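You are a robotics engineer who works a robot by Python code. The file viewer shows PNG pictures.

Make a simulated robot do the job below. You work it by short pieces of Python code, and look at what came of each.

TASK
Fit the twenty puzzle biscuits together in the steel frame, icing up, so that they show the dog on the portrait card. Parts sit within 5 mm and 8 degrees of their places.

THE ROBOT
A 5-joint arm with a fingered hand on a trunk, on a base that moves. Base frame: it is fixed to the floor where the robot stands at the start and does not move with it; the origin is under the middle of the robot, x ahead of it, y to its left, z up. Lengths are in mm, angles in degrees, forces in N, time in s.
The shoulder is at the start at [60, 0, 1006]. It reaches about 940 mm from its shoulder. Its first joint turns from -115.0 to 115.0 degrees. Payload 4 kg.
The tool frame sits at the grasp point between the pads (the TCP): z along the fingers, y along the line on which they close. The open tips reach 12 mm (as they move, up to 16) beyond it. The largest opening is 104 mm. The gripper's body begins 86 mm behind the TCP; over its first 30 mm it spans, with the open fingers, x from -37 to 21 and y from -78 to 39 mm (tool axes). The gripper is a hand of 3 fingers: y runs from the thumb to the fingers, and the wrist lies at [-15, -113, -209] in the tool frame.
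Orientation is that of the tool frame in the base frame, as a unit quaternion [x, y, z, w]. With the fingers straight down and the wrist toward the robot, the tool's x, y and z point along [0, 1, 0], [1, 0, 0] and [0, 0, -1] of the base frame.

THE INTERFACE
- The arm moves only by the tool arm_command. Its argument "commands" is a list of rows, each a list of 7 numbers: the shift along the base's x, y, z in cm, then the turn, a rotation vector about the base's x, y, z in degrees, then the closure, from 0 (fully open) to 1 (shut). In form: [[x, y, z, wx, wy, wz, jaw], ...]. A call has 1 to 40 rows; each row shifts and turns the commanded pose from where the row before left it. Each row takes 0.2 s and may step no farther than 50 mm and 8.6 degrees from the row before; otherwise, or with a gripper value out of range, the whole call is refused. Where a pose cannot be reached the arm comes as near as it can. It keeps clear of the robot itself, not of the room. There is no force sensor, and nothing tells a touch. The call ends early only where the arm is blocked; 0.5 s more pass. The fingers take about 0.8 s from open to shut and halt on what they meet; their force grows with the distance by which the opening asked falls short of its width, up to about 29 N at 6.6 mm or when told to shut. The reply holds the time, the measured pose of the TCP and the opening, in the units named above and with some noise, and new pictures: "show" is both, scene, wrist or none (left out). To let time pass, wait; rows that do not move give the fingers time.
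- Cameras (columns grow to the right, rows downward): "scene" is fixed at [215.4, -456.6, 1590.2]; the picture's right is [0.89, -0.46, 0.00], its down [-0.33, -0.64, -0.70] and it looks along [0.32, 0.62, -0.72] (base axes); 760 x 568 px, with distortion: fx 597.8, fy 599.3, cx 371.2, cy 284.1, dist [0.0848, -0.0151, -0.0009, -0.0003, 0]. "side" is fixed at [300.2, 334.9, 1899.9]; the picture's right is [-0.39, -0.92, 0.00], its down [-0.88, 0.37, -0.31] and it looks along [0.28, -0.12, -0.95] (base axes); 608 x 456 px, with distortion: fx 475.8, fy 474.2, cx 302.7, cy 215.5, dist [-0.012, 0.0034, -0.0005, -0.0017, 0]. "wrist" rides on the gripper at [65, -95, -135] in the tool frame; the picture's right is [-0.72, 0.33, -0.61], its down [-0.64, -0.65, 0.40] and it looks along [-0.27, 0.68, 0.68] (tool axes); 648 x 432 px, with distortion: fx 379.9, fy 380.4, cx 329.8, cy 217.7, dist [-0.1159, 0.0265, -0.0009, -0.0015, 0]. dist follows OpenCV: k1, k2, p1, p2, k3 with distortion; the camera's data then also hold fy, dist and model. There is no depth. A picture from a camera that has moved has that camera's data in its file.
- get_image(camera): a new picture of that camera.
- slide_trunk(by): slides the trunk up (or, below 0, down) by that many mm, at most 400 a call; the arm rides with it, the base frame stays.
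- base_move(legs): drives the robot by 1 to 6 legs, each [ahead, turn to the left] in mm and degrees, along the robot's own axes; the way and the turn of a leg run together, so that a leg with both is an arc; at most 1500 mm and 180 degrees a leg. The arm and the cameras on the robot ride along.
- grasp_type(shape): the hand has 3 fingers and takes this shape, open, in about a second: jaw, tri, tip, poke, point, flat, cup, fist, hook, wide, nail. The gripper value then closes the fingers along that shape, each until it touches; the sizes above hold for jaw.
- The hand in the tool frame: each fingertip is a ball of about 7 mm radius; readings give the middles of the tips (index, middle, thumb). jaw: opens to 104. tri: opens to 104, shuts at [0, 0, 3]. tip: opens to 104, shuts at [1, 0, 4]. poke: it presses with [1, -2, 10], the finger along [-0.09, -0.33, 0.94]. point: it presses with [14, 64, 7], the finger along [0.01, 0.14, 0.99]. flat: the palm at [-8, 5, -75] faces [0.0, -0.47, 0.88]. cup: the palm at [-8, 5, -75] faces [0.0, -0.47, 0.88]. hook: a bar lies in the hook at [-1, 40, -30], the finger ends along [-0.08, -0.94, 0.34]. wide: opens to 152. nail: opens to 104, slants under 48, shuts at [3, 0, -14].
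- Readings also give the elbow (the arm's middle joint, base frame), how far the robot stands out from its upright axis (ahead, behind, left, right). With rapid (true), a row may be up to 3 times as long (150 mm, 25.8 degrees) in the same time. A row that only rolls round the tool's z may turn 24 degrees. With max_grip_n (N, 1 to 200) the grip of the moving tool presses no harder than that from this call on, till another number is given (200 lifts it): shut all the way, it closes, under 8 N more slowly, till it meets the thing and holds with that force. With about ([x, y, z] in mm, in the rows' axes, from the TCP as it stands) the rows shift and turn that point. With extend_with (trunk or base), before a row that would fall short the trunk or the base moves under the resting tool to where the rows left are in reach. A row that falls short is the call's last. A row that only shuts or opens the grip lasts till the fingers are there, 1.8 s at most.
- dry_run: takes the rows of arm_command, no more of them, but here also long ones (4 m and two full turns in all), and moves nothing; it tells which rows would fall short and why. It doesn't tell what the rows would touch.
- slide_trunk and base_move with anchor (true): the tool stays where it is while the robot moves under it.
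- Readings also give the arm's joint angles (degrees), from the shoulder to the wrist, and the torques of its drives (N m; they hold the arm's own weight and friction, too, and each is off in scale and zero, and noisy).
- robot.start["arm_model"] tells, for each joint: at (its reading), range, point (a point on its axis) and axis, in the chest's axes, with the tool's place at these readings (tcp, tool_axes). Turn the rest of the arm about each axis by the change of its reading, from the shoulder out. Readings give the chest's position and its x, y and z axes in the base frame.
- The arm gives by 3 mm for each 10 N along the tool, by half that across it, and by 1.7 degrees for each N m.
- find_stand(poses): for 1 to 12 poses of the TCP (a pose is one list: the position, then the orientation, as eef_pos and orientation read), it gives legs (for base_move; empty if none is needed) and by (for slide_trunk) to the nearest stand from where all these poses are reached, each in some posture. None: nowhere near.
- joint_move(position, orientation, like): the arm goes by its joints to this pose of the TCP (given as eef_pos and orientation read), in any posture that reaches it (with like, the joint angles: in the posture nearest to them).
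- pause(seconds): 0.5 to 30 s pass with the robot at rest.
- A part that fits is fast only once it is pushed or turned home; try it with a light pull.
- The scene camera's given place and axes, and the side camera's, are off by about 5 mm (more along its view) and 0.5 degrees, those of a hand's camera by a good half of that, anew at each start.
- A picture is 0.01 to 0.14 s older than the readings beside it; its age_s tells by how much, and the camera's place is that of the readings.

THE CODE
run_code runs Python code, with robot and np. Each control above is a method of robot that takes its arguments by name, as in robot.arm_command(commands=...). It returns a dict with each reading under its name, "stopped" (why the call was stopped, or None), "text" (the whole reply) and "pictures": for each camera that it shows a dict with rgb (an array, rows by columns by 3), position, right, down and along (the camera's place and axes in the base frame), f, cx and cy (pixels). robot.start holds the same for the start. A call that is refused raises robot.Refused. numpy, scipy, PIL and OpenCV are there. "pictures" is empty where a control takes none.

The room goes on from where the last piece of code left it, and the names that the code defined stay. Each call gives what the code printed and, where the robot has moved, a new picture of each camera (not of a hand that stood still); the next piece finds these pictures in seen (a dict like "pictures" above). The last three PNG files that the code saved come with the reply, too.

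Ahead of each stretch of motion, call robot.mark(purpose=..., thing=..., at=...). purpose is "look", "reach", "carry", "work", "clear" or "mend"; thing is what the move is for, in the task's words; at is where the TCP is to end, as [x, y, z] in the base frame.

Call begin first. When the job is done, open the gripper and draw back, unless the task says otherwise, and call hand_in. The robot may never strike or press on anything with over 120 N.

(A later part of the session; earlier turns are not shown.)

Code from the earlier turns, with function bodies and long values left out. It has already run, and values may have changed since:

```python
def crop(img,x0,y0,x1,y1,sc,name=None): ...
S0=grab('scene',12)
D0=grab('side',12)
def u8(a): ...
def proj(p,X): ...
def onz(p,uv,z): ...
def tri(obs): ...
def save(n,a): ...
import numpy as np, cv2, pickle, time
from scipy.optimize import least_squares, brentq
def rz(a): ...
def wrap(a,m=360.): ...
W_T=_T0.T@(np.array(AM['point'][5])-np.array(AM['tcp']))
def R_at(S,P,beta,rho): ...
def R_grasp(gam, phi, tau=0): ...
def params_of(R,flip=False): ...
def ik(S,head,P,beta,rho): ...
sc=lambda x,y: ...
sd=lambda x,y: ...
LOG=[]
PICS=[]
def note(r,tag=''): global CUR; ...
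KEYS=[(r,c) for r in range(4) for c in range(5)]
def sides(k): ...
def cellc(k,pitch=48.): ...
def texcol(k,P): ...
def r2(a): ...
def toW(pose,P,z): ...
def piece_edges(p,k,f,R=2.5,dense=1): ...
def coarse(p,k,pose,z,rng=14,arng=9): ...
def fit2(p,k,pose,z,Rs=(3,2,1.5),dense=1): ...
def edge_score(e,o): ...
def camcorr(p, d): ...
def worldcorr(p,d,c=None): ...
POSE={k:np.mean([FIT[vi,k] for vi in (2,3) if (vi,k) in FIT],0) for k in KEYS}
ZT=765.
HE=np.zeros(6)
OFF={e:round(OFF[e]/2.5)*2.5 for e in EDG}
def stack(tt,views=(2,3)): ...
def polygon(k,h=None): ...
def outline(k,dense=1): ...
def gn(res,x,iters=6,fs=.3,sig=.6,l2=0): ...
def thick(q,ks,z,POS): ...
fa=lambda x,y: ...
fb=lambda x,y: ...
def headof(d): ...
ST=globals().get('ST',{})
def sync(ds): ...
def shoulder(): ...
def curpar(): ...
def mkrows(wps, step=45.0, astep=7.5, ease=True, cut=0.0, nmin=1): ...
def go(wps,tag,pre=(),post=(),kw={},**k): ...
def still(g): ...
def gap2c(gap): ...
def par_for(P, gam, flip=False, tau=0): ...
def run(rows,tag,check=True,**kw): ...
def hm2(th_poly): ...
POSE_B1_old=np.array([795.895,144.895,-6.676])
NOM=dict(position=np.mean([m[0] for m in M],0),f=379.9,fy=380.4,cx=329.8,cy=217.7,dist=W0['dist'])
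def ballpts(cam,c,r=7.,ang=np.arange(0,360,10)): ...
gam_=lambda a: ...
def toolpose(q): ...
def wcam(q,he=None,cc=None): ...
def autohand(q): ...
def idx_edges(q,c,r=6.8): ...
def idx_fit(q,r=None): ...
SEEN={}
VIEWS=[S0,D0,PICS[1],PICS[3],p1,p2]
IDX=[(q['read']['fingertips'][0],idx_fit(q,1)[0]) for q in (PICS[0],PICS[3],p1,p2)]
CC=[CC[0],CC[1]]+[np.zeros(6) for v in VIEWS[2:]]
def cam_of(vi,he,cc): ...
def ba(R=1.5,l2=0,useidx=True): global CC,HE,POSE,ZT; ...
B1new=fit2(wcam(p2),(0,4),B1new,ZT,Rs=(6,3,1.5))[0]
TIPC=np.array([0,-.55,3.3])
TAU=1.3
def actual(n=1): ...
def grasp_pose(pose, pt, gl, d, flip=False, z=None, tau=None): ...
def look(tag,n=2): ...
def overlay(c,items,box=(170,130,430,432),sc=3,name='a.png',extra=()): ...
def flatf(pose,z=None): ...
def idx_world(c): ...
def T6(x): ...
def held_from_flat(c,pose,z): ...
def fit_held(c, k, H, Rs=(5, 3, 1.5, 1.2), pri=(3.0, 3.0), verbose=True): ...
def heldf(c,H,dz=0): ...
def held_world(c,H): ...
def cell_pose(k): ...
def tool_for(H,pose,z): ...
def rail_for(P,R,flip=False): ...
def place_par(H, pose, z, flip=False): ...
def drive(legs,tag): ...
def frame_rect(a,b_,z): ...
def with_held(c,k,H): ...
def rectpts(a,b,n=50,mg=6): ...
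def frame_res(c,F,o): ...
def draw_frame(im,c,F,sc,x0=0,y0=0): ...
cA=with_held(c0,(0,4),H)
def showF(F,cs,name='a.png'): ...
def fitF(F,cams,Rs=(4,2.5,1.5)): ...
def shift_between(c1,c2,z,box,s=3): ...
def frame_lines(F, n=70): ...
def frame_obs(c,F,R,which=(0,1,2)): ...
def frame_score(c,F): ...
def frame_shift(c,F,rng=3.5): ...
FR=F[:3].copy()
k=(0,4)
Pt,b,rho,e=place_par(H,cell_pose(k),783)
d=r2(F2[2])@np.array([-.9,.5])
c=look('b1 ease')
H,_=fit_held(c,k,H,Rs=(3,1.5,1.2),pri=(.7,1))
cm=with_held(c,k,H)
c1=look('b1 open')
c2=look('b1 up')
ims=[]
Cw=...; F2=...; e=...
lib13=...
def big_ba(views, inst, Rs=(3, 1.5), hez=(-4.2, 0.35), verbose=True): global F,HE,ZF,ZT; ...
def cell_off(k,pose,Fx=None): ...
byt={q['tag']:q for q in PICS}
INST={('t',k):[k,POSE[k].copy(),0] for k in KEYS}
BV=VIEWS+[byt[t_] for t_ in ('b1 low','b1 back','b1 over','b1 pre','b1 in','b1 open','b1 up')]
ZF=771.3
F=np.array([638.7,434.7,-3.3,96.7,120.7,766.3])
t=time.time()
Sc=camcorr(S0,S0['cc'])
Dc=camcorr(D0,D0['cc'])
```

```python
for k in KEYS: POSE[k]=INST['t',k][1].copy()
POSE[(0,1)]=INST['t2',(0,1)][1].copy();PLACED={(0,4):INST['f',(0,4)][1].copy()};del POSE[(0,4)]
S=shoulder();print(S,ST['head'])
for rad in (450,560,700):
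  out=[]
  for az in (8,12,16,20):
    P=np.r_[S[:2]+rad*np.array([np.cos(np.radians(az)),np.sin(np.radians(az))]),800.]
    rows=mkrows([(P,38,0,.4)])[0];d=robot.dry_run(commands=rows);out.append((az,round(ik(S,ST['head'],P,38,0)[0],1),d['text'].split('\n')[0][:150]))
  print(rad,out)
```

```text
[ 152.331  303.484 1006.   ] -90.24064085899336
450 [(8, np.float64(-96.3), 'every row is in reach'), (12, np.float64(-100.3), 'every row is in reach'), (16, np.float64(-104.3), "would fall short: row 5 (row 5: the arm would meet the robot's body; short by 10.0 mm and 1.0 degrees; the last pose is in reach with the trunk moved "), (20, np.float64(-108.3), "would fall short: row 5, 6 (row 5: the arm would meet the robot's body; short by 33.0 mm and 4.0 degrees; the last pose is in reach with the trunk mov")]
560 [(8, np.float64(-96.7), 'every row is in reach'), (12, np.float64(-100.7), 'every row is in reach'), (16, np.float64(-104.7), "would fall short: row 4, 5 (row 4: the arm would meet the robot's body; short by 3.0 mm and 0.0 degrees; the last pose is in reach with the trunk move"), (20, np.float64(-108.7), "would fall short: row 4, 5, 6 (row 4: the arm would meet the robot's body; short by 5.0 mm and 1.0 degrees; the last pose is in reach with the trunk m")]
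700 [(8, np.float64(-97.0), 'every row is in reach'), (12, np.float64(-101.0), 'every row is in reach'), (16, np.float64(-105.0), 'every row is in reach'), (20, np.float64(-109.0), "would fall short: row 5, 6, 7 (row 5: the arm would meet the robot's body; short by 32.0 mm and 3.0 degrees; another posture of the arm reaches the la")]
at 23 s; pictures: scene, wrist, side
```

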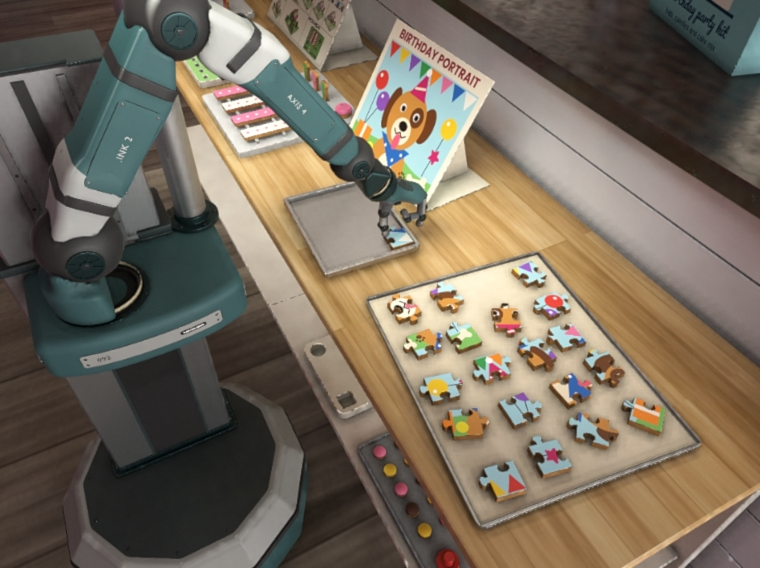

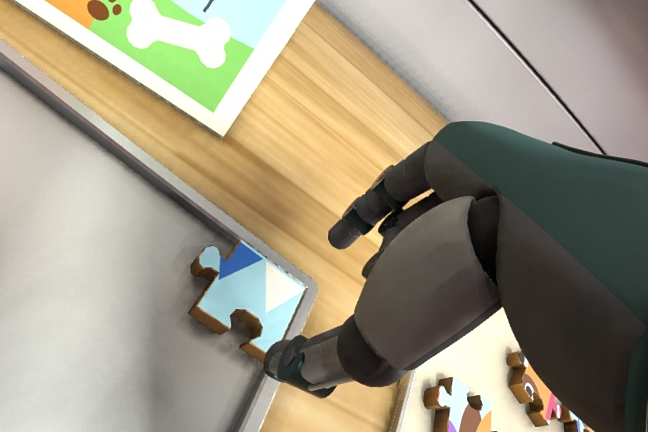

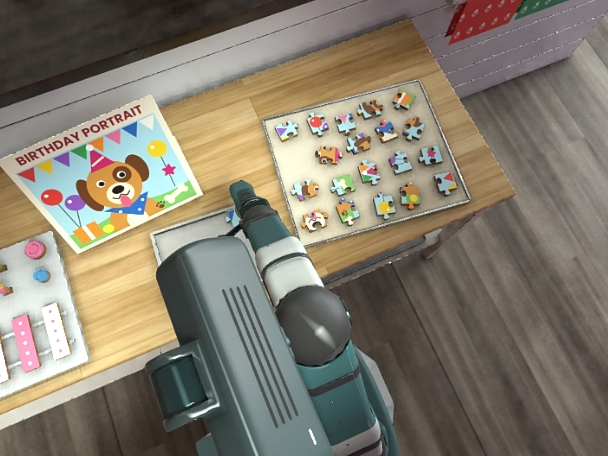

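```python
lib14='''
XB=160.;RC=np.array([500.,-335.]);RR=RC[0]-XB;QMIN=-97.
def rail(s):
    # s=0 at the start of the bend, growing toward the table's end
    if s<=0: return np.array([XB,RC[1]-s,-90.])
    a=min(s/RR,np.pi/2);p=RC+RR*np.array([-np.cos(a),-np.sin(a)]);return np.array([p[0]+max(0,s-RR*np.pi/2),p[1],-90+np.degrees(a)])
def sh_of(B): return np.array([B[0]+60*np.cos(np.radians(B[2])),B[1]+60*np.sin(np.radians(B[2])),1006.])
def stand(P,R,flip=False):
    th,b,rho=params_of(R,flip);W=P+R@W_T;n=np.array([-np.sin(np.radians(th)),np.cos(np.radians(th))])
    def B(s):
        x=rail(s);x[2]=max(x[2],th+QMIN);return x
    f=lambda s:(W-sh_of(B(s)))[:2]@n
    ss=np.arange(-1700,830,20.);v=np.array([f(s) for s in ss]);best=None
    for i in np.nonzero(v[:-1]*v[1:]<=0)[0]:
        s=brentq(f,ss[i],ss[i+1]);S=sh_of(B(s));u=np.array([n[1],-n[0]])
        if (W-S)[:2]@u<100: continue
        q=ik(S,B(s)[2],P,b,rho)
        if q is not None and q[3]>18 and abs(q[5])<112 and q[1]>-12 and abs(rho)<168 and(best is None or q[3]>best[2][3]): best=(s,B(s),q,th)
    return best
def grasp_R(pose,pt,gl,phi,z,d=1.5):
    R=R_grasp(pose[2]+gl,phi,TAU);return toW(pose,np.array(pt,float),z-d)-R@TIPC,R
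def pdist(P,V):
    A=V;B=np.roll(V,-1,0);P=np.atleast_2d(P);AB=B-A;t=np.clip(((P[:,None]-A)*AB).sum(2)/(AB*AB).sum(1),0,1);d=np.linalg.norm(P[:,None]-A-t[...,None]*AB,axis=2).min(1)
    ins=np.array([cv2.pointPolygonTest(np.float32(V),(float(p[0]),float(p[1])),False)>0 for p in P]);return np.where(ins,-d,d)
def finger_room(k,pt,gl,gap=54):
    d=r2(gl)[:,0];T=toW(POSE[k],np.array([np.array(pt)+d*(gap/2+7),np.array(pt)-d*(gap/2+7)]),0)[:,:2]
    o=np.min([pdist(T,toW(POSE[j],polygon(j),0)[:,:2]) for j in POSE if j!=k],0)-7
    own=pdist(np.array([np.array(pt)+d*(gap/2+7),np.array(pt)-d*(gap/2+7)]),polygon(k))-7
    return o.round(1),own.round(1)
def lat_range(k):
    lo=[];hi=[]
    for i in (0,2):
        n,t,e=sides(k)[i]
        if t: m=14.8 if t>0 else 9.;lo.append(OFF[e]-m);hi.append(OFF[e]+m)
    return min(lo),max(hi)
'''
exec(lib14);open('lib14.py','w').write(lib14)
for k in POSE:
    lo,hi=lat_range(k);print(k,'d',round(wrap(FR[2]-POSE[k][2])),'right<=',lo,'left>=',hi,'roomR',*finger_room(k,(0,min(lo,-14.5)),0),'roomL',*finger_room(k,(0,max(hi,14.5)),0))
    for fp,fq in((0,0),(1,0),(0,1)):
        o=[]
        for phi in (-25,-20,-15,-8,0,8,15,25,35,40,45):
            gl=180*fq;lat=(-15,15)[fq]
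            a=stand(*grasp_R(POSE[k],(0,lat),gl,phi,ZT),fp);b_=stand(*grasp_R(cell_pose(k),(0,lat),gl,phi,ZF+8),fq)
            if a and b_: o.append(f'{phi}:{a[0]:.0f}/{a[1][2]:.0f}/e{a[2][3]:.0f}>{b_[0]:.0f}/{b_[1][2]:.0f}/e{b_[2][3]:.0f}')
        if o: print('    ',fp,fq,' '.join(o))
```

```text
(0, 0) d 97 right<= -4.0 left>= 14.0 roomR [68.4 35.3] [4. 4.] roomL [41.9 35.4] [4. 4.]
     0 0 35:-963/-90/e32>-509/-64/e104 40:-862/-90/e76>-463/-60/e100 45:-791/-90/e95>-420/-58/e96
     1 0 -25:211/-46/e61>-1264/-90/e96 -20:249/-41/e62>-1197/-90/e102 -15:291/-36/e63>-1129/-90/e107 -8:357/-28/e65>-1033/-90/e112 8:517/-3/e68>-817/-90/e115 15:582/1/e66>-729/-82/e114 25:664/11/e57>-613/-72/e111
     0 1 8:593/0/e130>-893/-90/e39
(0, 1) d -96 right<= -17.3 left>= 12.3 roomR [92.5 25.7] [4.  1.2] roomL [90.1 22.3] [4.  3.3]
(0, 2) d -84 right<= -6.5 left>= 11.5 roomR [13.9 21.7] [4. 4.] roomL [10.1 24.2] [4. 4.]
     0 0 -25:206/-45/e84>-1164/-90/e98 -20:272/-40/e79>-1098/-90/e104 -15:343/-32/e76>-1031/-90/e109 -8:454/-14/e80>-935/-90/e114 0:587/0/e90>-827/-90/e116 8:712/0/e93>-722/-90/e116 15:813/3/e92>-635/-82/e116
(0, 3) d 5 right<= -12.3 left>= 17.3 roomR [21.2  5.3] [4.  3.3] roomL [27.4 10.4] [4.  1.2]
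     0 0 -20:-793/-90/e41>-1049/-90/e105 -15:-703/-90/e60>-982/-90/e109 -8:-579/-90/e74>-887/-90/e114 0:-443/-90/e83>-779/-90/e117 8:-313/-90/e86>-674/-90/e117 15:-208/-87/e85>-587/-82/e116 25:-72/-77/e81>-473/-72/e113 35:43/-69/e74>-371/-64/e106 40:90/-65/e73>-325/-60/e103 45:129/-63/e73>-283/-58/e99
(1, 0) d -2 right<= -9.8 left>= 19.8 roomR [41.6 24.4] [4. 4.] roomL [28.  25.7] [1.2 1.2]
     0 0 -25:-848/-90/e35>-1236/-90/e109 -20:-767/-90/e53>-1175/-90/e114 -15:-684/-90/e64>-1112/-90/e118 -8:-565/-90/e73>-1024/-90/e123 0:-429/-90/e76>-924/-90/e125 8:-295/-88/e75>-826/-90/e125 15:-181/-80/e71>-745/-82/e125 25:-29/-70/e58>-638/-72/e122 35:99/-62/e42>-543/-64/e117 40:150/-58/e40>-501/-60/e114 45:192/-56/e40>-462/-58/e110
(1, 1) d -2 right<= -11.5 left>= 11.5 roomR [47.6 22.8] [4. 4.] roomL [74.8 23.3] [4. 4.]
     0 0 -25:-858/-90/e102>-1187/-90/e110 -20:-795/-90/e107>-1125/-90/e115 -15:-730/-90/e111>-1063/-90/e119 -8:-637/-90/e115>-975/-90/e123 0:-530/-90/e117>-876/-90/e126 8:-425/-88/e116>-778/-90/e125 15:-337/-80/e115>-698/-82/e125 25:-219/-69/e110>-591/-72/e122 35:-112/-61/e102>-497/-64/e117 40:-63/-58/e97>-455/-60/e114 45:-18/-55/e92>-416/-58/e111
(1, 2) d 113 right<= -12.3 left>= 17.3 roomR [27.1 51.2] [3.3 3.3] roomL [ 5.9 32. ] [1.2 1.2]
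     0 1 -15:128/-52/e44>-1042/-90/e49 8:568/0/e63>-807/-90/e65 15:684/0/e74>-740/-82/e61 25:820/0/e80>-651/-72/e44
(1, 3) d -177 right<= -6.5 left>= 11.5 roomR [19.6 43.5] [4. 4.] roomL [ 2.4 53.2] [4. 4.]
     0 1 -15:-602/-90/e59>-993/-90/e50 -8:-479/-90/e73>-922/-90/e62 8:-211/-90/e82>-759/-90/e66 15:-103/-85/e81>-692/-82/e62 25:36/-75/e76>-604/-72/e46
(1, 4) d -170 right<= -17.3 left>= 12.3 roomR [46.7 20. ] [1.2 1.2] roomL [35.1 28.1] [3.3 3.3]
     1 0 -20:-709/-90/e48>-978/-90/e117 -15:-656/-90/e64>-916/-90/e121 -8:-586/-90/e77>-830/-90/e125 8:-439/-90/e86>-635/-90/e127 15:-382/-90/e84>-556/-82/e127 25:-312/-81/e79>-452/-72/e124 35:-253/-73/e69>-359/-64/e119 40:-227/-70/e63>-317/-60/e116 45:-204/-67/e55>-279/-58/e113
     0 1 -15:-626/-90/e128>-944/-90/e52 -8:-540/-90/e134>-873/-90/e64 8:-363/-90/e141>-711/-90/e67 15:-296/-90/e142>-645/-82/e63 25:-212/-81/e143>-558/-72/e48
(2, 0) d -89 right<= -14.0 left>= 14.0 roomR [21.7 16.4] [4. 4.] roomL [24.3 10.6] [4. 4.]
     0 0 -25:307/-38/e100>-1209/-90/e121 -20:365/-29/e100>-1153/-90/e125 -15:429/-18/e102>-1096/-90/e129 -8:528/-1/e108>-1015/-90/e132 0:641/0/e111>-924/-90/e134 8:750/0/e111>-834/-90/e134
(2, 1) d 88 right<= -19.8 left>= 17.3 roomR [20.7 12.5] [4.  1.2] roomL [19.2 17. ] [1.2 4. ]
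     0 0 45:-986/-90/e44>-458/-58/e124
     0 1 -25:382/-26/e72>-1166/-90/e45 -20:451/-14/e76>-1121/-90/e59 -15:528/-1/e84>-1075/-90/e69 -8:637/0/e91>-1010/-90/e77
(2, 2) d 178 right<= -14.0 left>= 11.5 roomR [70.5 22.8] [4. 4.] roomL [41.6 22.8] [4. 4.]
     1 0 -25:-824/-90/e49>-1110/-90/e123 -20:-780/-90/e61>-1054/-90/e126 -15:-736/-90/e70>-998/-90/e130 -8:-672/-90/e77>-918/-90/e133 8:-524/-88/e79>-739/-90/e135 15:-463/-79/e75>-666/-82/e135 25:-381/-69/e63>-570/-72/e133
     0 1 -25:-818/-90/e123>-1116/-90/e47 -20:-763/-90/e127>-1072/-90/e61 -15:-708/-90/e130>-1026/-90/e70 -8:-629/-90/e132>-962/-90/e78 8:-448/-88/e133>-815/-90/e81 15:-373/-79/e133>-755/-82/e78 25:-272/-69/e129>-676/-72/e68 35:-182/-61/e124>-606/-64/e49
(2, 3) d 41 right<= -12.3 left>= 17.3 roomR [44.5 20.8] [3.3 3.3] roomL [17.5  7.7] [1.2 1.2]
     0 0 0:-755/-90/e33>-779/-90/e136 8:-573/-90/e83>-691/-90/e136 15:-455/-90/e100>-619/-82/e136 25:-332/-90/e112>-524/-72/e134 35:-244/-90/e119>-439/-64/e130 40:-210/-90/e121>-401/-60/e128 45:-181/-90/e122>-367/-58/e125
(2, 4) d 7 right<= -11.5 left>= 11.5 roomR [30.9 15.8] [4. 4.] roomL [13.4 16.4] [4. 4.]
     0 0 -25:-616/-90/e96>-1011/-90/e124 -20:-543/-90/e104>-956/-90/e128 -15:-472/-90/e111>-900/-90/e131 -8:-375/-90/e119>-821/-90/e134 0:-270/-90/e124>-731/-90/e136 8:-172/-90/e126>-644/-90/e136 15:-93/-89/e126>-572/-82/e136 25:7/-79/e126>-477/-72/e134 35:86/-71/e127>-393/-64/e130 40:118/-68/e127>-356/-60/e128 45:145/-65/e128>-321/-58/e126
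(3, 0) d -129 right<= -19.8 left>= 9.8 roomR [18.9 79.9] [1.2 4. ] roomL [21.8 71.6] [4. 4.]
     0 1 15:-636/-90/e39>-865/-82/e90 25:-470/-90/e79>-795/-72/e83 35:-359/-90/e94>-732/-64/e70 40:-318/-90/e98>-704/-60/e62
(3, 1) d -71 right<= -14.0 left>= 4.0 roomR [13.1 35. ] [4. 4.] roomL [ 4.9 43.2] [4. 4.]
     0 0 -25:26/-58/e126>-1133/-90/e133 -20:83/-53/e120>-1082/-90/e136 -15:146/-47/e114>-1030/-90/e139 -8:243/-39/e107>-958/-90/e142 0:360/-29/e103>-876/-90/e144 8:475/-10/e107>-795/-90/e143 15:567/0/e112>-729/-82/e144 25:677/0/e114>-642/-72/e142 35:764/8/e115>-566/-64/e139 40:800/11/e115>-532/-60/e137
(3, 2) d -4 right<= -19.8 left>= 9.8 roomR [16.1 14.3] [1.2 4. ] roomL [17.6 22.9] [4. 4.]
     0 0 -25:-601/-90/e86>-1083/-90/e133 -20:-533/-90/e91>-1033/-90/e137 -15:-462/-90/e96>-981/-90/e139 -8:-361/-90/e100>-909/-90/e142 0:-242/-90/e101>-827/-90/e144 8:-124/-86/e100>-747/-90/e144 15:-24/-77/e97>-682/-82/e144 25:105/-67/e93>-596/-72/e143 35:204/-56/e96>-520/-64/e140 40:243/-49/e99>-486/-60/e138 45:277/-43/e102>-454/-58/e136
(3, 3) d 89 right<= -6.5 left>= 11.5 roomR [29.2 18.7] [4. 4.] roomL [26.4 10.3] [4. 4.]
     0 0 35:-1053/-90/e87>-474/-64/e140 40:-984/-90/e103>-440/-60/e139 45:-933/-90/e113>-409/-58/e136
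     0 1 -25:159/-38/e81>-1040/-90/e71 -20:233/-34/e70>-1001/-90/e80 -15:313/-28/e59>-961/-90/e86 -8:433/-17/e52>-904/-90/e93 8:720/0/e60>-776/-90/e94
(3, 4) d -90 right<= -12.3 left>= 17.3 roomR [21.4 11.7] [3.3 4. ] roomL [14.1 10.7] [1.2 4. ]
     0 0 -25:234/-39/e64>-984/-90/e135 -20:306/-34/e56>-934/-90/e138 -15:383/-25/e52>-883/-90/e141 -8:503/-5/e60>-812/-90/e143 0:646/0/e68>-731/-90/e145 8:784/0/e67>-652/-90/e145
     0 1 35:-1142/-90/e37>-548/-64/e74 40:-1061/-90/e71>-520/-60/e67 45:-1000/-90/e87>-495/-58/e58
at 23 s; pictures: none, as the robot has not moved
```

```python
CARD=np.array([tri([(Sc,sd(*a_)),(Dc,sc(*b_))])[0] for a_,b_ in [((826,356),(753,45)),((465,1010),(1017,547)),((70,640),(390,845))]]);print(CARD)
lib15='''
def curB(): return np.r_[ST['C'][:2],ST['head']]
def step_leg(B,d,a,f=1.):
    d*=f;a*=f;h=np.radians(B[2]);ar=np.radians(a);ch=d*np.sinc(ar/2/np.pi);return np.array([B[0]+ch*np.cos(h+ar/2),B[1]+ch*np.sin(h+ar/2),B[2]+a])
def leg_path(B,legs,n=10):
    out=[np.array(B,float)]
    for d,a in legs: out+=[step_leg(B,d,a,f) for f in np.linspace(0,1,n+1)[1:]];B=out[-1]
    return np.array(out)
def base_room(Bs): return min(np.hypot(np.maximum(RC[0]-Bs[:,0],0),np.maximum(RC[1]-Bs[:,1],0)).min(),1060-Bs[:,0].max())-286
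def s_of(B):
    if B[1]>=RC[1]: return RC[1]-B[1]
    if B[0]>=RC[0]: return RR*np.pi/2+B[0]-RC[0]
    return RR*np.arctan2(RC[1]-B[1],RC[0]-B[0])
def make_legs(P,R,flip,s1,Bt,B0=None):
    B0=curB() if B0 is None else B0;s0=s_of(B0);legs=[]
    cuts=[s0]+sorted([c for c in(0,RR*np.pi/2) if min(s0,s1)+45<c<max(s0,s1)-45],reverse=bool(s1<s0))+[s1]
    legs=[[b-a,rail(b)[2]-rail(a)[2]] for a,b in zip(cuts[:-1],cuts[1:])]
    t0=rail(s0)[2]-B0[2];t1=Bt[2]-rail(s1)[2]
    if abs(t0)>4: legs=[[0,t0]]+legs
    if abs(t1)>3: legs=legs+[[0,t1]]
    L0=np.array(legs,float);free=np.c_[L0[:,0]!=0,np.ones(len(L0),bool)]
    th=params_of(R,flip)[0];W=P+R@W_T;n=np.array([-np.sin(np.radians(th)),np.cos(np.radians(th))])
    def un(x): L=L0.copy();L[free]=x;return L
    def f(x):
        L=un(x);pa=leg_path(B0,L,4);B=pa[-1]
        return np.r_[(W-sh_of(B))[:2]@n*3,(B[:2]-Bt[:2])/8,(B[2]-Bt[2])/1.,(L-L0)[:,0]/60,(L-L0)[:,1]/3,max(0,min(42,base_room(B0[None]))-base_room(pa))/2,max(0,th-B[2]+QMIN-1.5)*3]
    L=un(least_squares(f,L0[free]).x);out=[]
    for d,a in L:
        m=int(abs(d)//1450)+1;out+=[[d/m,a/m]]*m
    return np.array(out)
def move_rel(B0,B1,P,R=None):
    M=rz(B1[2]-B0[2]);p=M@(P-np.r_[B0[:2],0])+np.r_[B1[:2],0];return p if R is None else(p,M@R)
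HANDPTS=np.array([[0,37,3,8],[0,-37,3,8],[0,50,-30,12],[0,-48,-25,12],[-11,45,-40,12],[-8,20,-90,32],[-8,-50,-90,32],[65,-95,-135,25],[-15,-70,-150,45],[-15,-113,-209,52]],float)
def box_d(X,lo,hi): return np.linalg.norm(np.maximum(np.maximum(np.array(lo)-X,X-np.array(hi)),0),axis=1)
def room(poses,H=None):
    o=CARD[1];u=CARD[2]-o;v=CARD[0]-o;u[2]=0;v=v-u*(u@v)/(u@u);best={'card':1e9,'left':1e9,'flat':1e9,'wall':1e9}
    pts=HANDPTS if H is None else np.vstack([HANDPTS,np.c_[np.array([[a,b,-10] for a,b in((25,25),(25,-25),(-25,25),(-25,-25),(35,0),(-35,0),(0,35),(0,-35))])@H[0].T+H[1],np.full(8,3)]])
    for P,R in poses:
        X=pts[:,:3]@R.T+P;r_=pts[:,3];a=np.clip((X-o)@u/(u@u),0,1);b=np.clip((X-o)@v/(v@v),0,1)
        best['card']=min(best['card'],(np.minimum(np.linalg.norm(X-o-a[:,None]*u-b[:,None]*v,axis=1),box_d(X,(900,400,750),(1010,760,900)))-r_).min())
        best['left']=min(best['left'],(np.minimum(box_d(X,(490,780,700),(880,2000,840)),box_d(X,(840,1050,700),(1100,2000,1050)))-r_).min())
        best['flat']=min(best['flat'],(X[:,2]-r_).min()-ZF);best['wall']=min(best['wall'],1030-(X[:,0]+r_).max())
    return {k_:round(float(v_)) for k_,v_ in best.items()}
def drive_room(legs,P,R,H=None):
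    B0=curB();pa=leg_path(B0,legs,16);o=room([move_rel(B0,B,P,R) for B in pa],H);o['base']=round(base_room(pa));return o
def arm_room(wps,H=None,**k):
    X=mkrows(wps,**k)[3];S=shoulder();return room([(x[:3],R_at(S,x[:3],x[3],x[4])) for x in X],H)
def localize(c,items,frame=False,Rs=(4,2.5,1.5),sp=.6,fprior=None):
    # items: name -> (k,pose,z,sd_xy,sd_yaw); returns camera with corrected tool pose and the poses
    names=list(items);x0=np.r_[np.zeros(6),np.concatenate([items[n][1] for n in names]+[np.zeros(0)])]
    sg=np.r_[[sp]*3,[.06]*3,np.concatenate([[items[n][3]]*2+[items[n][4]] for n in names]+[np.zeros(0)])];x=x0.copy()
    if fprior is not None: x[:3]=fprior
    for R in Rs:
        cam=wcam(c,cc=x[:6]);ob=[];cnt={}
        for i,n in enumerate(names):
            k,_,z=items[n][:3];m,nn,ok,w=piece_edges(cam,k,lambda Q:toW(x[6+3*i:9+3*i],Q,z),R);cnt[n]=int(ok.sum())
            if ok.sum()>5: ob.append((i,outline(k)[0][ok],z,m[ok],nn[ok],w[ok]))
        fo=frame_obs(cam,F,min(R,2.)) if frame else None
        def res(x):
            cam=wcam(c,cc=x[:6]);out=[np.zeros(1)]
            if ob: out.append(((proj(cam,np.vstack([toW(x[6+3*o[0]:9+3*o[0]],o[1],o[2]) for o in ob]))-np.vstack([o[3] for o in ob]))*np.vstack([o[4] for o in ob])).sum(1)*np.concatenate([o[5] for o in ob]))
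            if fo: out.append(frame_res(cam,F,fo))
            return np.concatenate(out),(x-x0)/sg
        x,sd_,med=gn(res,x,fs=R/4.5,sig=.6)
    cam=wcam(c,cc=x[:6]);cam['cc']=x[:6].copy();cam['sd']=sd_[:3];cam['med']=med;cam['cnt']=cnt;cam['nframe']=sum(len(o[1]) for o in fo) if fo else 0
    return cam,{n:x[6+3*i:9+3*i] for i,n in enumerate(names)}
def visible(c,k,pose,z,maxd=380):
    X=toW(pose,outline(k)[0],z);v=X-c['position'];L=np.linalg.norm(v,axis=1)
    if L.mean()>maxd or (v@c['along']/L).min()<.62: return 0.
    u=proj(c,X);ok=(u[:,0]>3)&(u[:,0]<644)&(u[:,1]>3)&(u[:,1]<428);ok[ok]&=~c['mask'][u[ok,1].astype(int),u[ok,0].astype(int)];return ok.mean()
def see_tray(tag,k,c=None,rng=7,wide=3.):
    c=look(tag) if c is None else c;ps=POSE[k]
    if rng:
        sc_,ps=coarse(c,k,POSE[k],ZT,rng=rng,arng=4.5)
        if sc_<.55:
            s2,p2=coarse(c,k,POSE[k],ZT,rng=45,arng=24);print('  weak match',round(sc_,2),'wide',round(s2,2),p2)
            if s2>sc_+.1: ps=p2
    it={j:(j,POSE[j],ZT,.35,.35) for j in POSE if j!=k and visible(c,j,POSE[j],ZT)>.35};it[k]=(k,ps,ZT,wide,wide)
    c,po=localize(c,it);dl=po[k]-POSE[k];POSE[k]=po[k];ST['P']=c['tP'].copy()
    PICS[-1].update(cc=c['cc'],tray={j:po[j] for j in po})
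    print(f"  {tag}: cc={c['cc'][:3].round(1)} sd={c['sd'].round(2)} med={c['med']:.2f} n={c['cnt'][k]}/{len(it)} moved={dl.round(2)} TCP={c['tP'].round(1)}")
    return c
def see_frame(tag,k=None,H=None,c=None,new=None,update=True):
    c=look(tag) if c is None else c
    if H is not None:
        H,med=fit_held(c,k,H,Rs=(3,1.5,1.2),pri=(.6,1.),verbose=False);c=with_held(c,k,H)
        if med>.22: print('  held fit poor',med)
    it={j:(j,PLACED[j],ZF,.25,.3) for j in PLACED if j!=new and visible(c,j,PLACED[j],ZF)>.25}
    if new: it[new]=(new,coarse(c,new,PLACED[new],ZF,rng=5,arng=4.5)[1],ZF,2.,3.)
    F2,_=frame_shift(c,F,2.5);c,po=localize(c,it,frame=True,Rs=(3,2,1.4),fprior=np.r_[F[:2]-F2[:2],0]*.7);ST['P']=c['tP'].copy()
    mv={j:(po[j]-PLACED[j]).round(1).tolist() for j in po if j!=new and np.abs(po[j]-PLACED[j]).max()>.45}
    if update:
        for j in po:
            if c['cnt'][j]>25: PLACED[j]=po[j] if j==new else PLACED[j]+.6*(po[j]-PLACED[j])
    PICS[-1].update(cc=c['cc'],mask=c['mask'],placed=po)
    msg=f"  {tag}: cc={c['cc'][:3].round(1)} sd={c['sd'].round(2)} med={c['med']:.2f} nf={c['nframe']} np={len(it)} {'moved '+str(mv) if mv else ''}"
    if H is not None:
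        Cw,e=held_world(c,H);msg+=f" held off={cell_off(k,np.r_[Cw[:2],e[0]]).round(2)} z={Cw[2]-ZF:.1f} tilt={e[1:].round(1)}"
    print(msg);return c,H
def dense_poly(k):
    V=polygon(k);return np.vstack([a+np.linspace(0,1,max(1,int(np.linalg.norm(b-a)/4)),endpoint=False)[:,None]*(b-a) for a,b in zip(V,np.roll(V,-1,0))])
def gaps(k,pose):
    X=toW(pose,dense_poly(k),0)[:,:2];o={}
    for j in PLACED:
        if j!=k and abs(j[0]-k[0])+abs(j[1]-k[1])==1:
            o[j]=min(pdist(X,toW(PLACED[j],polygon(j),0)[:,:2]).min(),pdist(toW(PLACED[j],polygon(j),0)[:,:2],toW(pose,polygon(k),0)[:,:2]).min())
    L=(X-F[:2])@r2(F[2])
    for nm,on,v in(('far',k[0]==0,F[3]-L[:,0].max()),('near',k[0]==3,F[3]+L[:,0].min()),('left',k[1]==0,F[4]-L[:,1].max()),('right',k[1]==4,F[4]+L[:,1].min())):
        if on: o[nm]=v
    return o
def best_pose(k,yaw=None):
    from scipy.optimize import minimize
    p0=cell_pose(k)
    def un(x): return p0+np.r_[x[:2],x[2] if yaw is None else yaw-p0[2]]
    def f(x):
        g=gaps(k,un(x));return sum(max(0,(1.5 if isinstance(j,tuple) else 1.0)-v)**2 for j,v in g.items())*3+(x[:2]**2).sum()*.5+x[2]**2*.3
    return un(minimize(f,np.zeros(3),method='Nelder-Mead',options=dict(xatol=.03,fatol=.003,initial_simplex=np.vstack([np.zeros(3),np.eye(3)*.5]))).x)
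TIPS=np.array([[0,28.5,3.7],[0,-29.4,3.3]])
def lowest_z(k,H,pose,b,rho,margin=.6):
    # lowest top height of the held piece before a fingertip meets a neighbour or the wall
    S=shoulder();P=np.r_[pose[:2],ZF]
    for i in range(3): R=R_at(S,P,b,rho);P=np.r_[pose[:2],ZF]-R@H[1]
    need=.4
    for t,sg in zip(TIPS,(1,-1)):
        for o in(0,3,7):
            X=P+R@(t+[0,sg*o,0]);L=(X[:2]-F[:2])@r2(F[2]);ob=[(max(0,min(F[3]+1-abs(L[0]),F[4]+1-abs(L[1]))),F[5])]+[(max(0,pdist(X[:2],toW(PLACED[j],polygon(j),0)[:,:2])[0]),ZF) for j in PLACED if j!=k]
            for d,z in ob:
                if d<8: need=max(need,z+np.sqrt(max(0,49-max(0,d-1.)**2))+margin-X[2])
    return ZF+need
def unwrap_rho(rho): return float(np.clip(wrap(rho),-171,171))
'''
exec(lib15);open('lib15.py','w').write(lib15)
JOB=dict(k=(0,0),pt=(0,-12.),gl=0,phi=40,fp=False,fq=False,tau=1.3,name='puzzle biscuit (top left corner)')
def pick_plan(J):
    global TAU;TAU=J['tau'];P,R=grasp_R(POSE[J['k']],J['pt'],J['gl'],J['phi'],ZT);st=J.get('stand') or stand(P,R,J['fp']);legs=make_legs(P,R,J['fp'],st[0],st[1]);return P,R,st,legs
P,R,st,legs=pick_plan(JOB);print(P,st,legs,leg_path(curB(),legs)[-1],drive_room(legs,ST['P'],ST['R']))
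```

```text
[[ 949.569  415.287 1016.691]
 [ 799.811  401.465  756.234]
 [ 769.414  739.671  758.345]]
[ 570.871 -186.395  770.51 ] (-866.8494378590519, array([160.   , 531.849, -90.   ]), array([-29.216,  60.36 ,   0.   ,  74.365,   0.   ,  -7.997,  53.299]), np.float64(-60.785084768943314)) [[-180.549   -0.092]] [153.486 544.03  -90.332] {'card': 64, 'left': 217, 'flat': 28, 'wall': 266, 'base': 61}
at 23 s; pictures: none, as the robot has not moved
```

```python
lib16='''
GAP=54.
def pick_pose(J):
    P,b,rho,phi,th=grasp_pose(POSE[J['k']],J['pt'],J['gl'],J.get('d',1.6),J['fp'],tau=J['tau']);return P,b,unwrap_rho(rho),phi,th
def pick_plan(J):
    global TAU;TAU=J['tau'];P,R=grasp_R(POSE[J['k']],J['pt'],J['gl'],J['phi'],ZT);st=J.get('stand') or stand(P,R,J['fp']);legs=make_legs(P,R,J['fp'],st[0],st[1]);return P,R,st,legs
def okroom(o,what):
    print('  room',what,o)
    if o['card']<12 or o['left']<15 or o['wall']<15 or o.get('base',99)<20 or o['flat']<what[1]: raise RuntimeError('no room')
def approach(J,dodrive=True):
    k=J['k'];P,R,st,legs=pick_plan(J);robot.mark(purpose='reach',thing=J['name'],at=P.round(1).tolist())
    if dodrive: okroom(drive_room(legs,ST['P'],ST['R']),('drive',15));drive(legs,f'{k} stand')
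    P,b,rho,phi,th=pick_pose(J);print(f'  phi {phi:.1f} th {th:.1f} q',ik(shoulder(),ST['head'],P,b,rho).round(0));g=gap2c(J.get('gap',GAP))
    _,b0,r0=curpar();wps=[]
    if b0*b<0: wps.append(((ST['P']+P)/2*[1,1,0]+[0,0,ZT+85],0,(r0+rho)/2,g))
    wps+=[(P+[0,0,42],b,rho,g),(P+[0,0,19],b,rho,g)];kw=dict(cut=22,astep=8.3)
    okroom(arm_room(wps,**kw),('arm',4));go(wps,f'{k} hover',**kw);return see_tray(f'{k} hover',k)
def descend(J):
    k=J['k'];P,b,rho,phi,th=pick_pose(J);print('  finger room',*finger_room(k,J['pt'],J['gl'],J.get('gap',GAP)));g=ST['g'];d=P-ST['P']
    go([(ST['P']+d*[1,1,.3],b,rho,g),(P,b,rho,g)],f'{k} down',step=10,cut=4);c=see_tray(f'{k} down',k,rng=0,wide=1.5);print('  left',(pick_pose(J)[0]-ST['P']).round(2),'tq',CUR['joint torques']);return c
def shut(J,force=12):
    global H
    k=J['k'];run([still(1)],f'{k} shut',max_grip_n=force);c=see_tray(f'{k} shut',k,rng=0,wide=2.)
    H,med=fit_held(c,k,held_from_flat(c,POSE[k],ZT),Rs=(2,1.3),pri=(.4,1.));J['H0']=H
    print('  tips under top',[(-(H[0].T@(t-H[1]))[2]).round(1) for t in TIPS],'piece y',(H[1]+H[0]@np.r_[J['pt'],0]).round(1));return c
'''
exec(lib16);open('lib16.py','w').write(lib16)
c=approach(JOB);overlay(c,[(j,flatf(POSE[j])) for j in POSE if visible(c,j,POSE[j],ZT)>.2],box=(0,0,480,432),sc=2);
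```

```text
room ('drive', 15) {'card': 64, 'left': 217, 'flat': 28, 'wall': 266, 'base': 61}
(0, 0) stand [[-180.5, -0.1]] t 24.1 chest [154.1, 543.6, 1006.1] -90.37 P [702.2 499.5 813.2]
  phi 40.0 th -60.8 q [-30.  62.   0.  70.   0.  -6.  53.]
  room ('arm', 4) {'card': 70, 'left': 233, 'flat': 5, 'wall': 271}
(0, 0) hover: n=18 t=28.2 P=[572.9, -187.6, 789.5] err=[ 2.  -1.2  0.1] [0.24 0.01 0.09] gap=54.9 tips=[0.2, 33.8, 3.7],[0.3, -34.9, 2.9] cz=1006.1
  weak match 0.5 wide 0.5 [ 584.013 -187.366  -99.112]
  (0, 0) hover: cc=[-0.3 -0.9  0.6] sd=[0.28 0.28 0.23] med=0.10 n=63/3 moved=[-0.24  0.25  0.1 ] TCP=[ 572.4 -187.6  790.3]
at 28 s; pictures: scene, wrist, side, a.png
```

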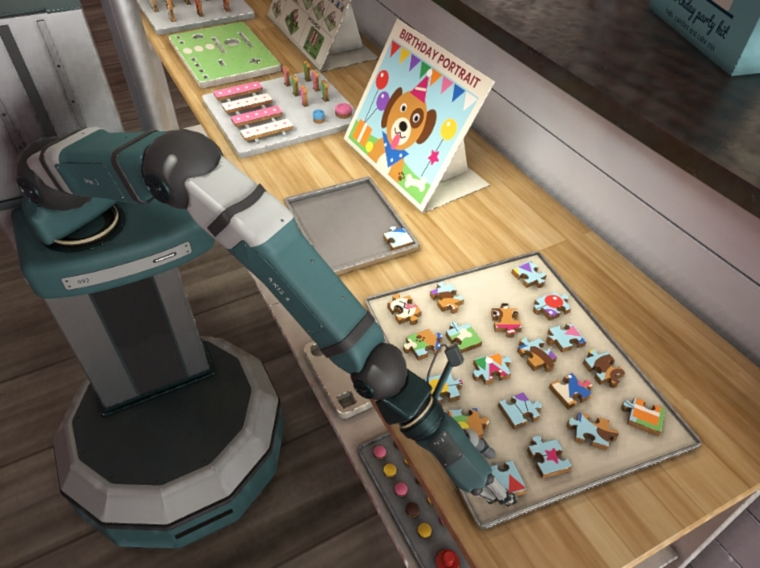

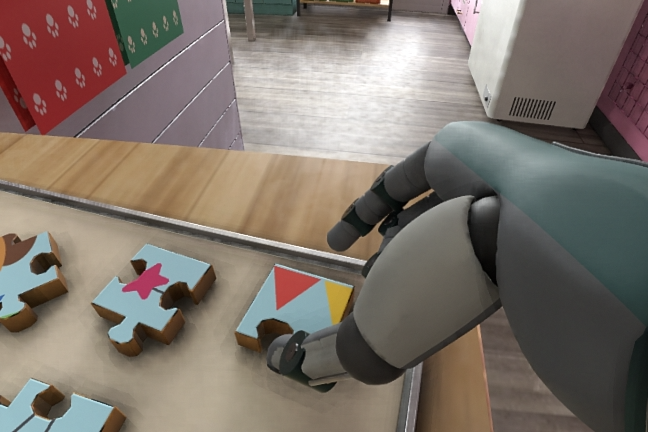

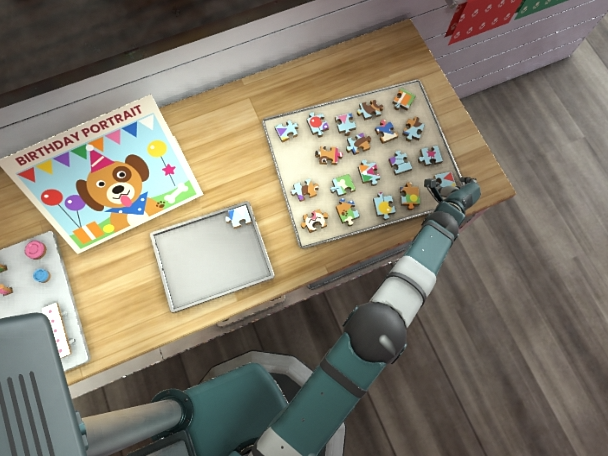

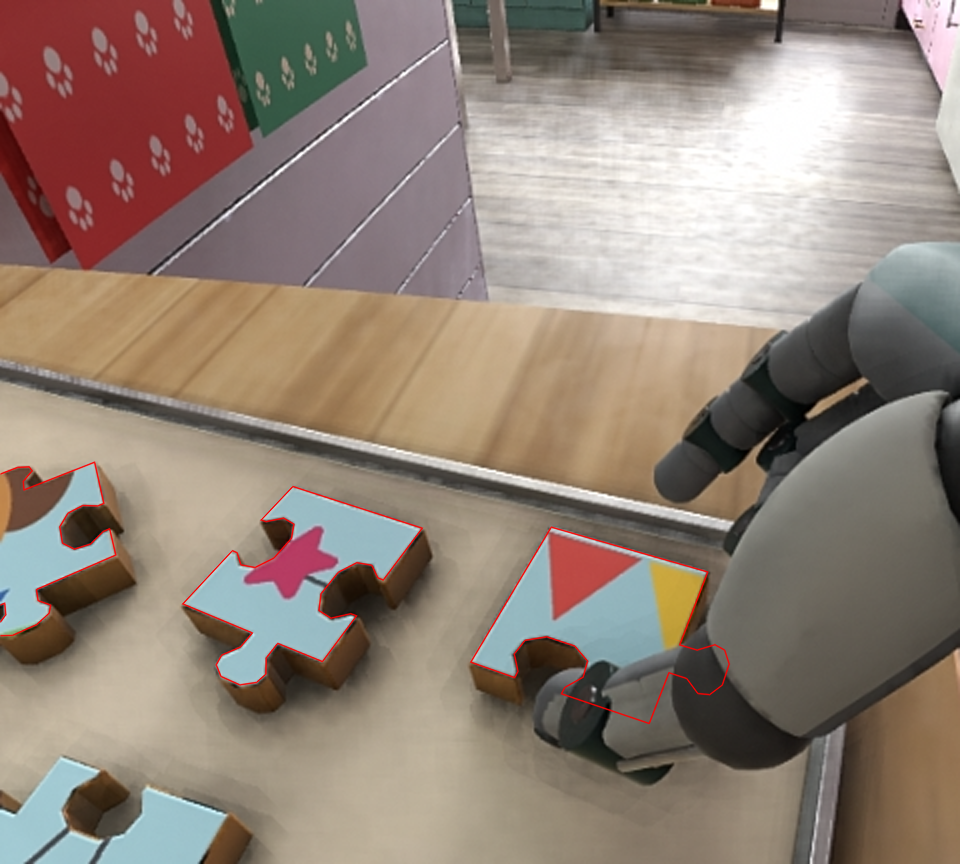

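```python
c=descend(JOB);c=shut(JOB);overlay(c,[(JOB['k'],heldf(c,H))]);
```

```text
finger room [66.2 34.7] [4. 4.]
(0, 0) down: n=4 t=29.2 P=[569.8, -184.9, 769.7] err=[-0.8  1.3 -0.7] [ 0.03 -0.14 -0.19] gap=54.9 tips=[0.2, 33.8, 3.7],[0.3, -34.9, 2.9] cz=1006.1
  (0, 0) down: cc=[-0.1 -0.8  1.2] sd=[0.28 0.28 0.21] med=0.11 n=72/3 moved=[-0.04  0.18 -0.14] TCP=[ 569.8 -185.9  770.6]
  left [ 0.83 -0.01 -0.18] tq [-0.13, -21.73, 0.25, -6.91, 0.15, -0.85, 0.03]
(0, 0) shut: n=1 t=30.5 P=[569.8, -184.7, 769.5] err=[ 0.   1.2 -1.1] [ 0.03 -0.14 -0.19] gap=42.0 tips=[0.6, 26.8, 3.3],[0.5, -29.2, 3.3] cz=1006.1
  (0, 0) shut: cc=[ 0.  -1.1  1.3] sd=[0.29 0.28 0.21] med=0.12 n=64/3 moved=[-0.1   0.13  1.04] TCP=[ 569.8 -186.   770.4]
held shift [ 0.14  0.11 -0.23 -0.15 -0.44 -0.21] sd [0.14 0.08 0.22 0.28 0.2  0.17] med 0.1 126 t_tool [10.69 -0.67 10.4 ]
  tips under top [np.float64(1.4), np.float64(1.8)] piece y [ 1.5 -0.5  2.7]
at 30 s; pictures: scene, wrist, side, a.png
```

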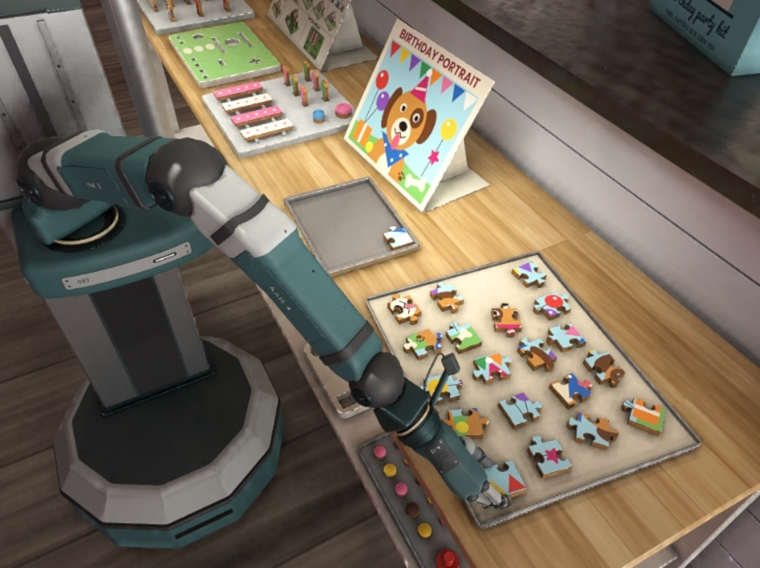

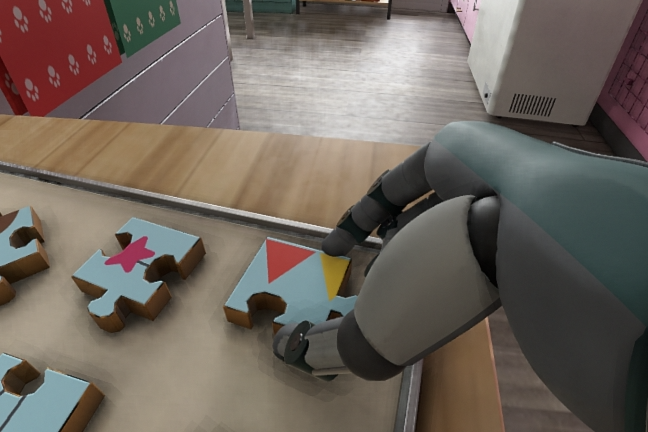

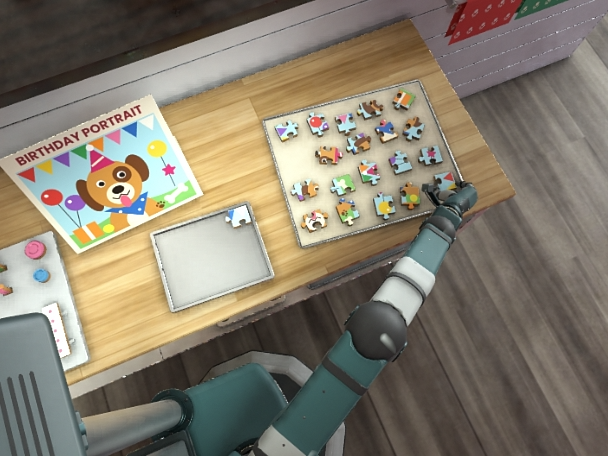

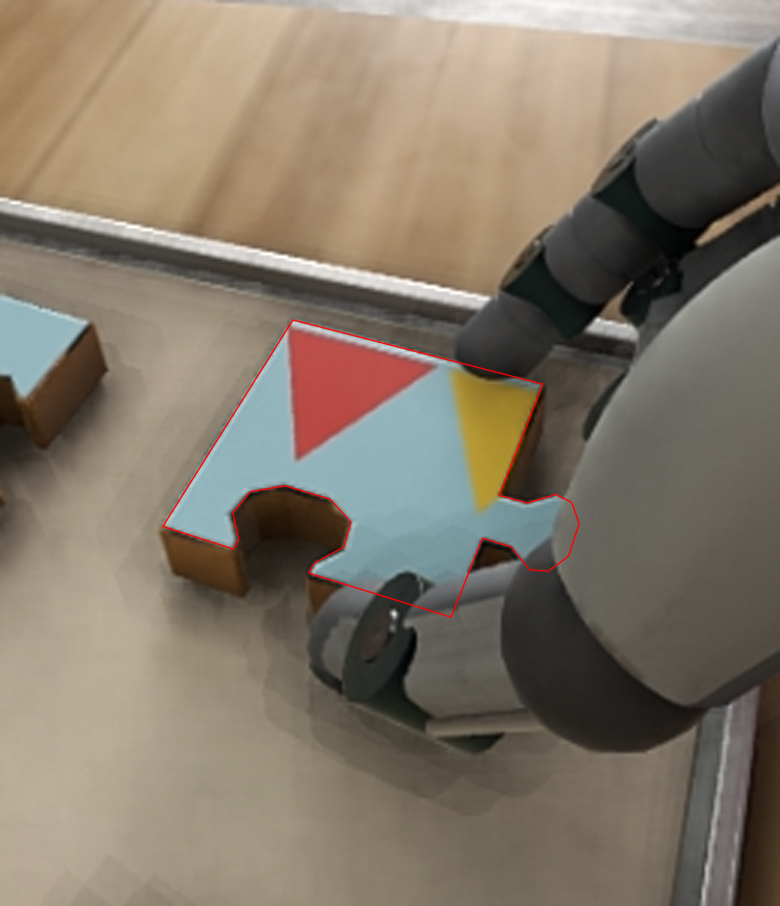

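```python
lib17='''
def carry_plan(J,zc=33):
    k=J['k'];Pt,Rt=tool_for(H,cell_pose(k),ZF+zc);st=J.get('stand2') or stand(Pt,Rt,J['fq']);legs=make_legs(Pt,Rt,J['fq'],st[0],st[1]);B0=curB();B1=leg_path(B0,legs)[-1]
    th,b,rho=params_of(Rt,J['fq']);rho=unwrap_rho(rho);Prel=move_rel(B1,B0,Pt);S=shoulder();_,b0,r0=curpar();P0=ST['P']
    a0,a1=[np.degrees(np.arctan2(*(p-S)[1::-1])) for p in(P0,Prel)];ra=np.linalg.norm((Prel-S)[:2]);kw=dict(cut=20,astep=8.3)
    for f in J.get('fs',(1,.85,.7,.55,.4,.2,0)):
        a=np.radians(a0+f*wrap(a1-a0));Pm=np.r_[S[:2]+ra*np.array([np.cos(a),np.sin(a)]),Pt[2]];wps=[(P0+[0,0,24],b0,r0,1)]
        if b0*b<0: wps+=[(P0+[0,0,50],b0*.9,r0+.05*(rho-r0),1),((P0+Pm)/2*[1,1,0]+[0,0,ZT+95],0,(r0+rho)/2,1),(Pm+[0,0,22],b*.85,rho+.08*(r0-rho),1)]
        wps.append((Pm,b,rho,1));o1=arm_room(wps,H,**kw);o2=drive_room(legs,Pm,R_at(S,Pm,b,rho),H)
        if min(o1['card'],o2['card'])>=J.get('cardmin',22) and min(o1['left'],o2['left'],o1['wall'],o2['wall'])>25: break
    else: print(o1,o2);raise RuntimeError('no way')
    print('  carry f',f,'legs',legs.round(1).tolist(),'to',B1.round(1),o1,o2);return wps,kw,legs,Pt
def lift(J):
    global H
    k=J['k'];wps,kw,legs,Pt=carry_plan(J);robot.mark(purpose='carry',thing=J['name'],at=(Pt-[0,0,28]).round(1).tolist())
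    rows,_,_,_=mkrows(wps,**kw)
    if len(rows)>40: rows=mkrows(wps,cut=20,astep=8.55,step=49,ease=False)[0]
    run(rows,f'{k} lift');J['was']=POSE.pop(k);c=look(f'{k} lift');H2,med=fit_held(c,k,H,Rs=(4,2,1.3),pri=(.6,1.5));H=H2;ST['P']=c['tP'].copy()
    if med>.3 or not 36<CUR['finger_gap']<47: raise RuntimeError('check grip')
    J['legs']=legs;return c
def cart(J):
    k=J['k'];Pt,Rt=tool_for(H,cell_pose(k),ZF+33);st=J.get('stand2') or stand(Pt,Rt,J['fq']);legs=make_legs(Pt,Rt,J['fq'],st[0],st[1])
    okroom(drive_room(legs,ST['P'],ST['R'],H),('drive',10));return drive(legs,f'{k} over')
def pre(J,zp=18):
    global H
    k=J['k'];tp=best_pose(k);P,b,rho,e=place_par(H,tp,ZF+zp,J['fq']);rho=unwrap_rho(rho);print('  aim',cell_off(k,tp).round(2),'yaw/tilt left',e.round(2),'q',ik(shoulder(),ST['head'],P,b,rho).round(0))
    if np.abs(e).max()>J.get('tiltmax',2.6): raise RuntimeError('stand off')
    wps=[(np.r_[P[:2],max(P[2]+10,ST['P'][2]-5)],b,rho,1),(P,b,rho,1)];kw=dict(cut=10,step=40 if np.linalg.norm(P-ST['P'])>60 else 12);okroom(arm_room(wps,H,**kw),('arm',0))
    go(wps,f'{k} pre',**kw);c,H=see_frame(f'{k} pre',k,H);J['c']=c;J['tq']=np.array(CUR['joint torques']);return c
def heldgaps(J):
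    Cw,e=held_world(J['c'],H);g=gaps(J['k'],np.r_[Cw[:2],e[0]]);print('  gaps',{j:round(float(v),1) for j,v in g.items()});return Cw,e,g
def insert(J):
    global H
    k=J['k'];tp=best_pose(k);Cw,e=held_world(J['c'],H);_,b,rho=curpar()
    if abs(wrap(e[0]-tp[2]))>.6: _,b,rho,_=place_par(H,tp,ZF+9,J['fq']);rho=unwrap_rho(rho)
    z=lowest_z(k,H,tp,b,rho,J.get('margin',.9));S=shoulder();P=ST['P'].copy();dR=J['c']['tR']@ST['R'].T
    for i in range(3): P=np.r_[tp[:2],z]-dR@R_at(S,P,b,rho)@H[1]
    d=P-ST['P'];print('  insert by',d.round(2),'to top',round(z-ZF,1))
    go([(ST['P']+d*[1,1,.25],b,rho,1),(P,b,rho,1)],f'{k} in',step=5,cut=2);J['c'],H=see_frame(f'{k} in',k,H);J['tp']=tp;J['z']=z
    print('  dtq',(np.array(CUR['joint torques'])-J['tq']).round(2));return heldgaps(J)
def release(J,up=32):
    k=J['k'];_,b,rho=curpar();g=gap2c(J.get('rgap',56));Cw,e=held_world(J['c'],H);P=ST['P']+[0,0,up]
    robot.mark(purpose='clear',thing=J['name'],at=P.round(1).tolist());ST['g']=g
    go([(P,b,rho,g)],f'{k} up',pre=[still(g)],step=22);PLACED[k]=np.r_[Cw[:2],e[0]];return check(k)
def check(k,c=None):
    c,_=see_frame(f'{k} seated',new=k,c=c);Hx,med=fit_held(c,k,held_from_flat(c,PLACED[k],ZF),Rs=(3,2,1.3),pri=(2,3),verbose=False);Cw,e=held_world(c,Hx)
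    print('  SEATED',k,'off',cell_off(k,PLACED[k]).round(2),'dz',round(Cw[2]-ZF,1),'tilt',e[1:].round(1),'med',round(med,2),'gaps',{j:round(float(v),1) for j,v in gaps(k,PLACED[k]).items()});return c
def show(c,k=None,box=(60,90,420,432),sc=2,name='a.png'):
    it=[(j,flatf(PLACED[j],ZF)) for j in PLACED if j!=k and visible(c,j,PLACED[j],ZF)>.1]+([(k,heldf(c,H))] if k else [])
    im=overlay(c,it,box,sc,None);draw_frame(im,c,F,sc,box[0],box[1])
    if name: save(name,im)
    return im
'''
exec(lib17);open('lib17.py','w').write(lib17)
lift(JOB);cart(JOB);c=pre(JOB);heldgaps(JOB);show(c,JOB['k'],sc=3);
```

```text
carry f 0.55 legs [[408.1, 1.5], [0.0, 28.0]] to [156.7 135.7 -60.9] {'card': 118, 'left': 455, 'flat': 3, 'wall': 192} {'card': 118, 'left': 455, 'flat': 20, 'wall': 123, 'base': 57}
(0, 0) lift: n=13 t=33.6 P=[788.6, 241.7, 807.2] err=[-0.2 -0.2 -0.3] [-0.2  -0.1  -0.02] gap=41.6 tips=[0.6, 26.8, 3.3],[0.5, -29.2, 3.3] cz=1006.1
held shift [ 0.45  0.42 -0.6  -1.12  1.3  -0.61] sd [0.17 0.1  0.26 0.28 0.2  0.18] med 0.09 127 t_tool [10.63 -0.23 11.14]
  room ('drive', 10) {'card': 119, 'left': 456, 'flat': 19, 'wall': 123, 'base': 57}
(0, 0) over [[417.5, 1.5], [0.0, 28.6]] t 37.8 chest [156.8, 128.9, 1006.5] -60.36 P [856.8 185.  808.1]
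  aim [0. 0. 0.] yaw/tilt left [-0.02 -0.14 -0.17] q [-97.  46.   0. 101.   0. -22.  54.]
  room ('arm', 0) {'card': 7, 'left': 215, 'flat': 5, 'wall': 135}
Traceback (most recent call last):
  File "code41", line 56, in <module>
    lift(JOB);cart(JOB);c=pre(JOB);heldgaps(JOB);show(c,JOB['k'],sc=3);
                          ~~~^^^^^
RuntimeError: no room
at 38 s; pictures: scene, wrist, side
```

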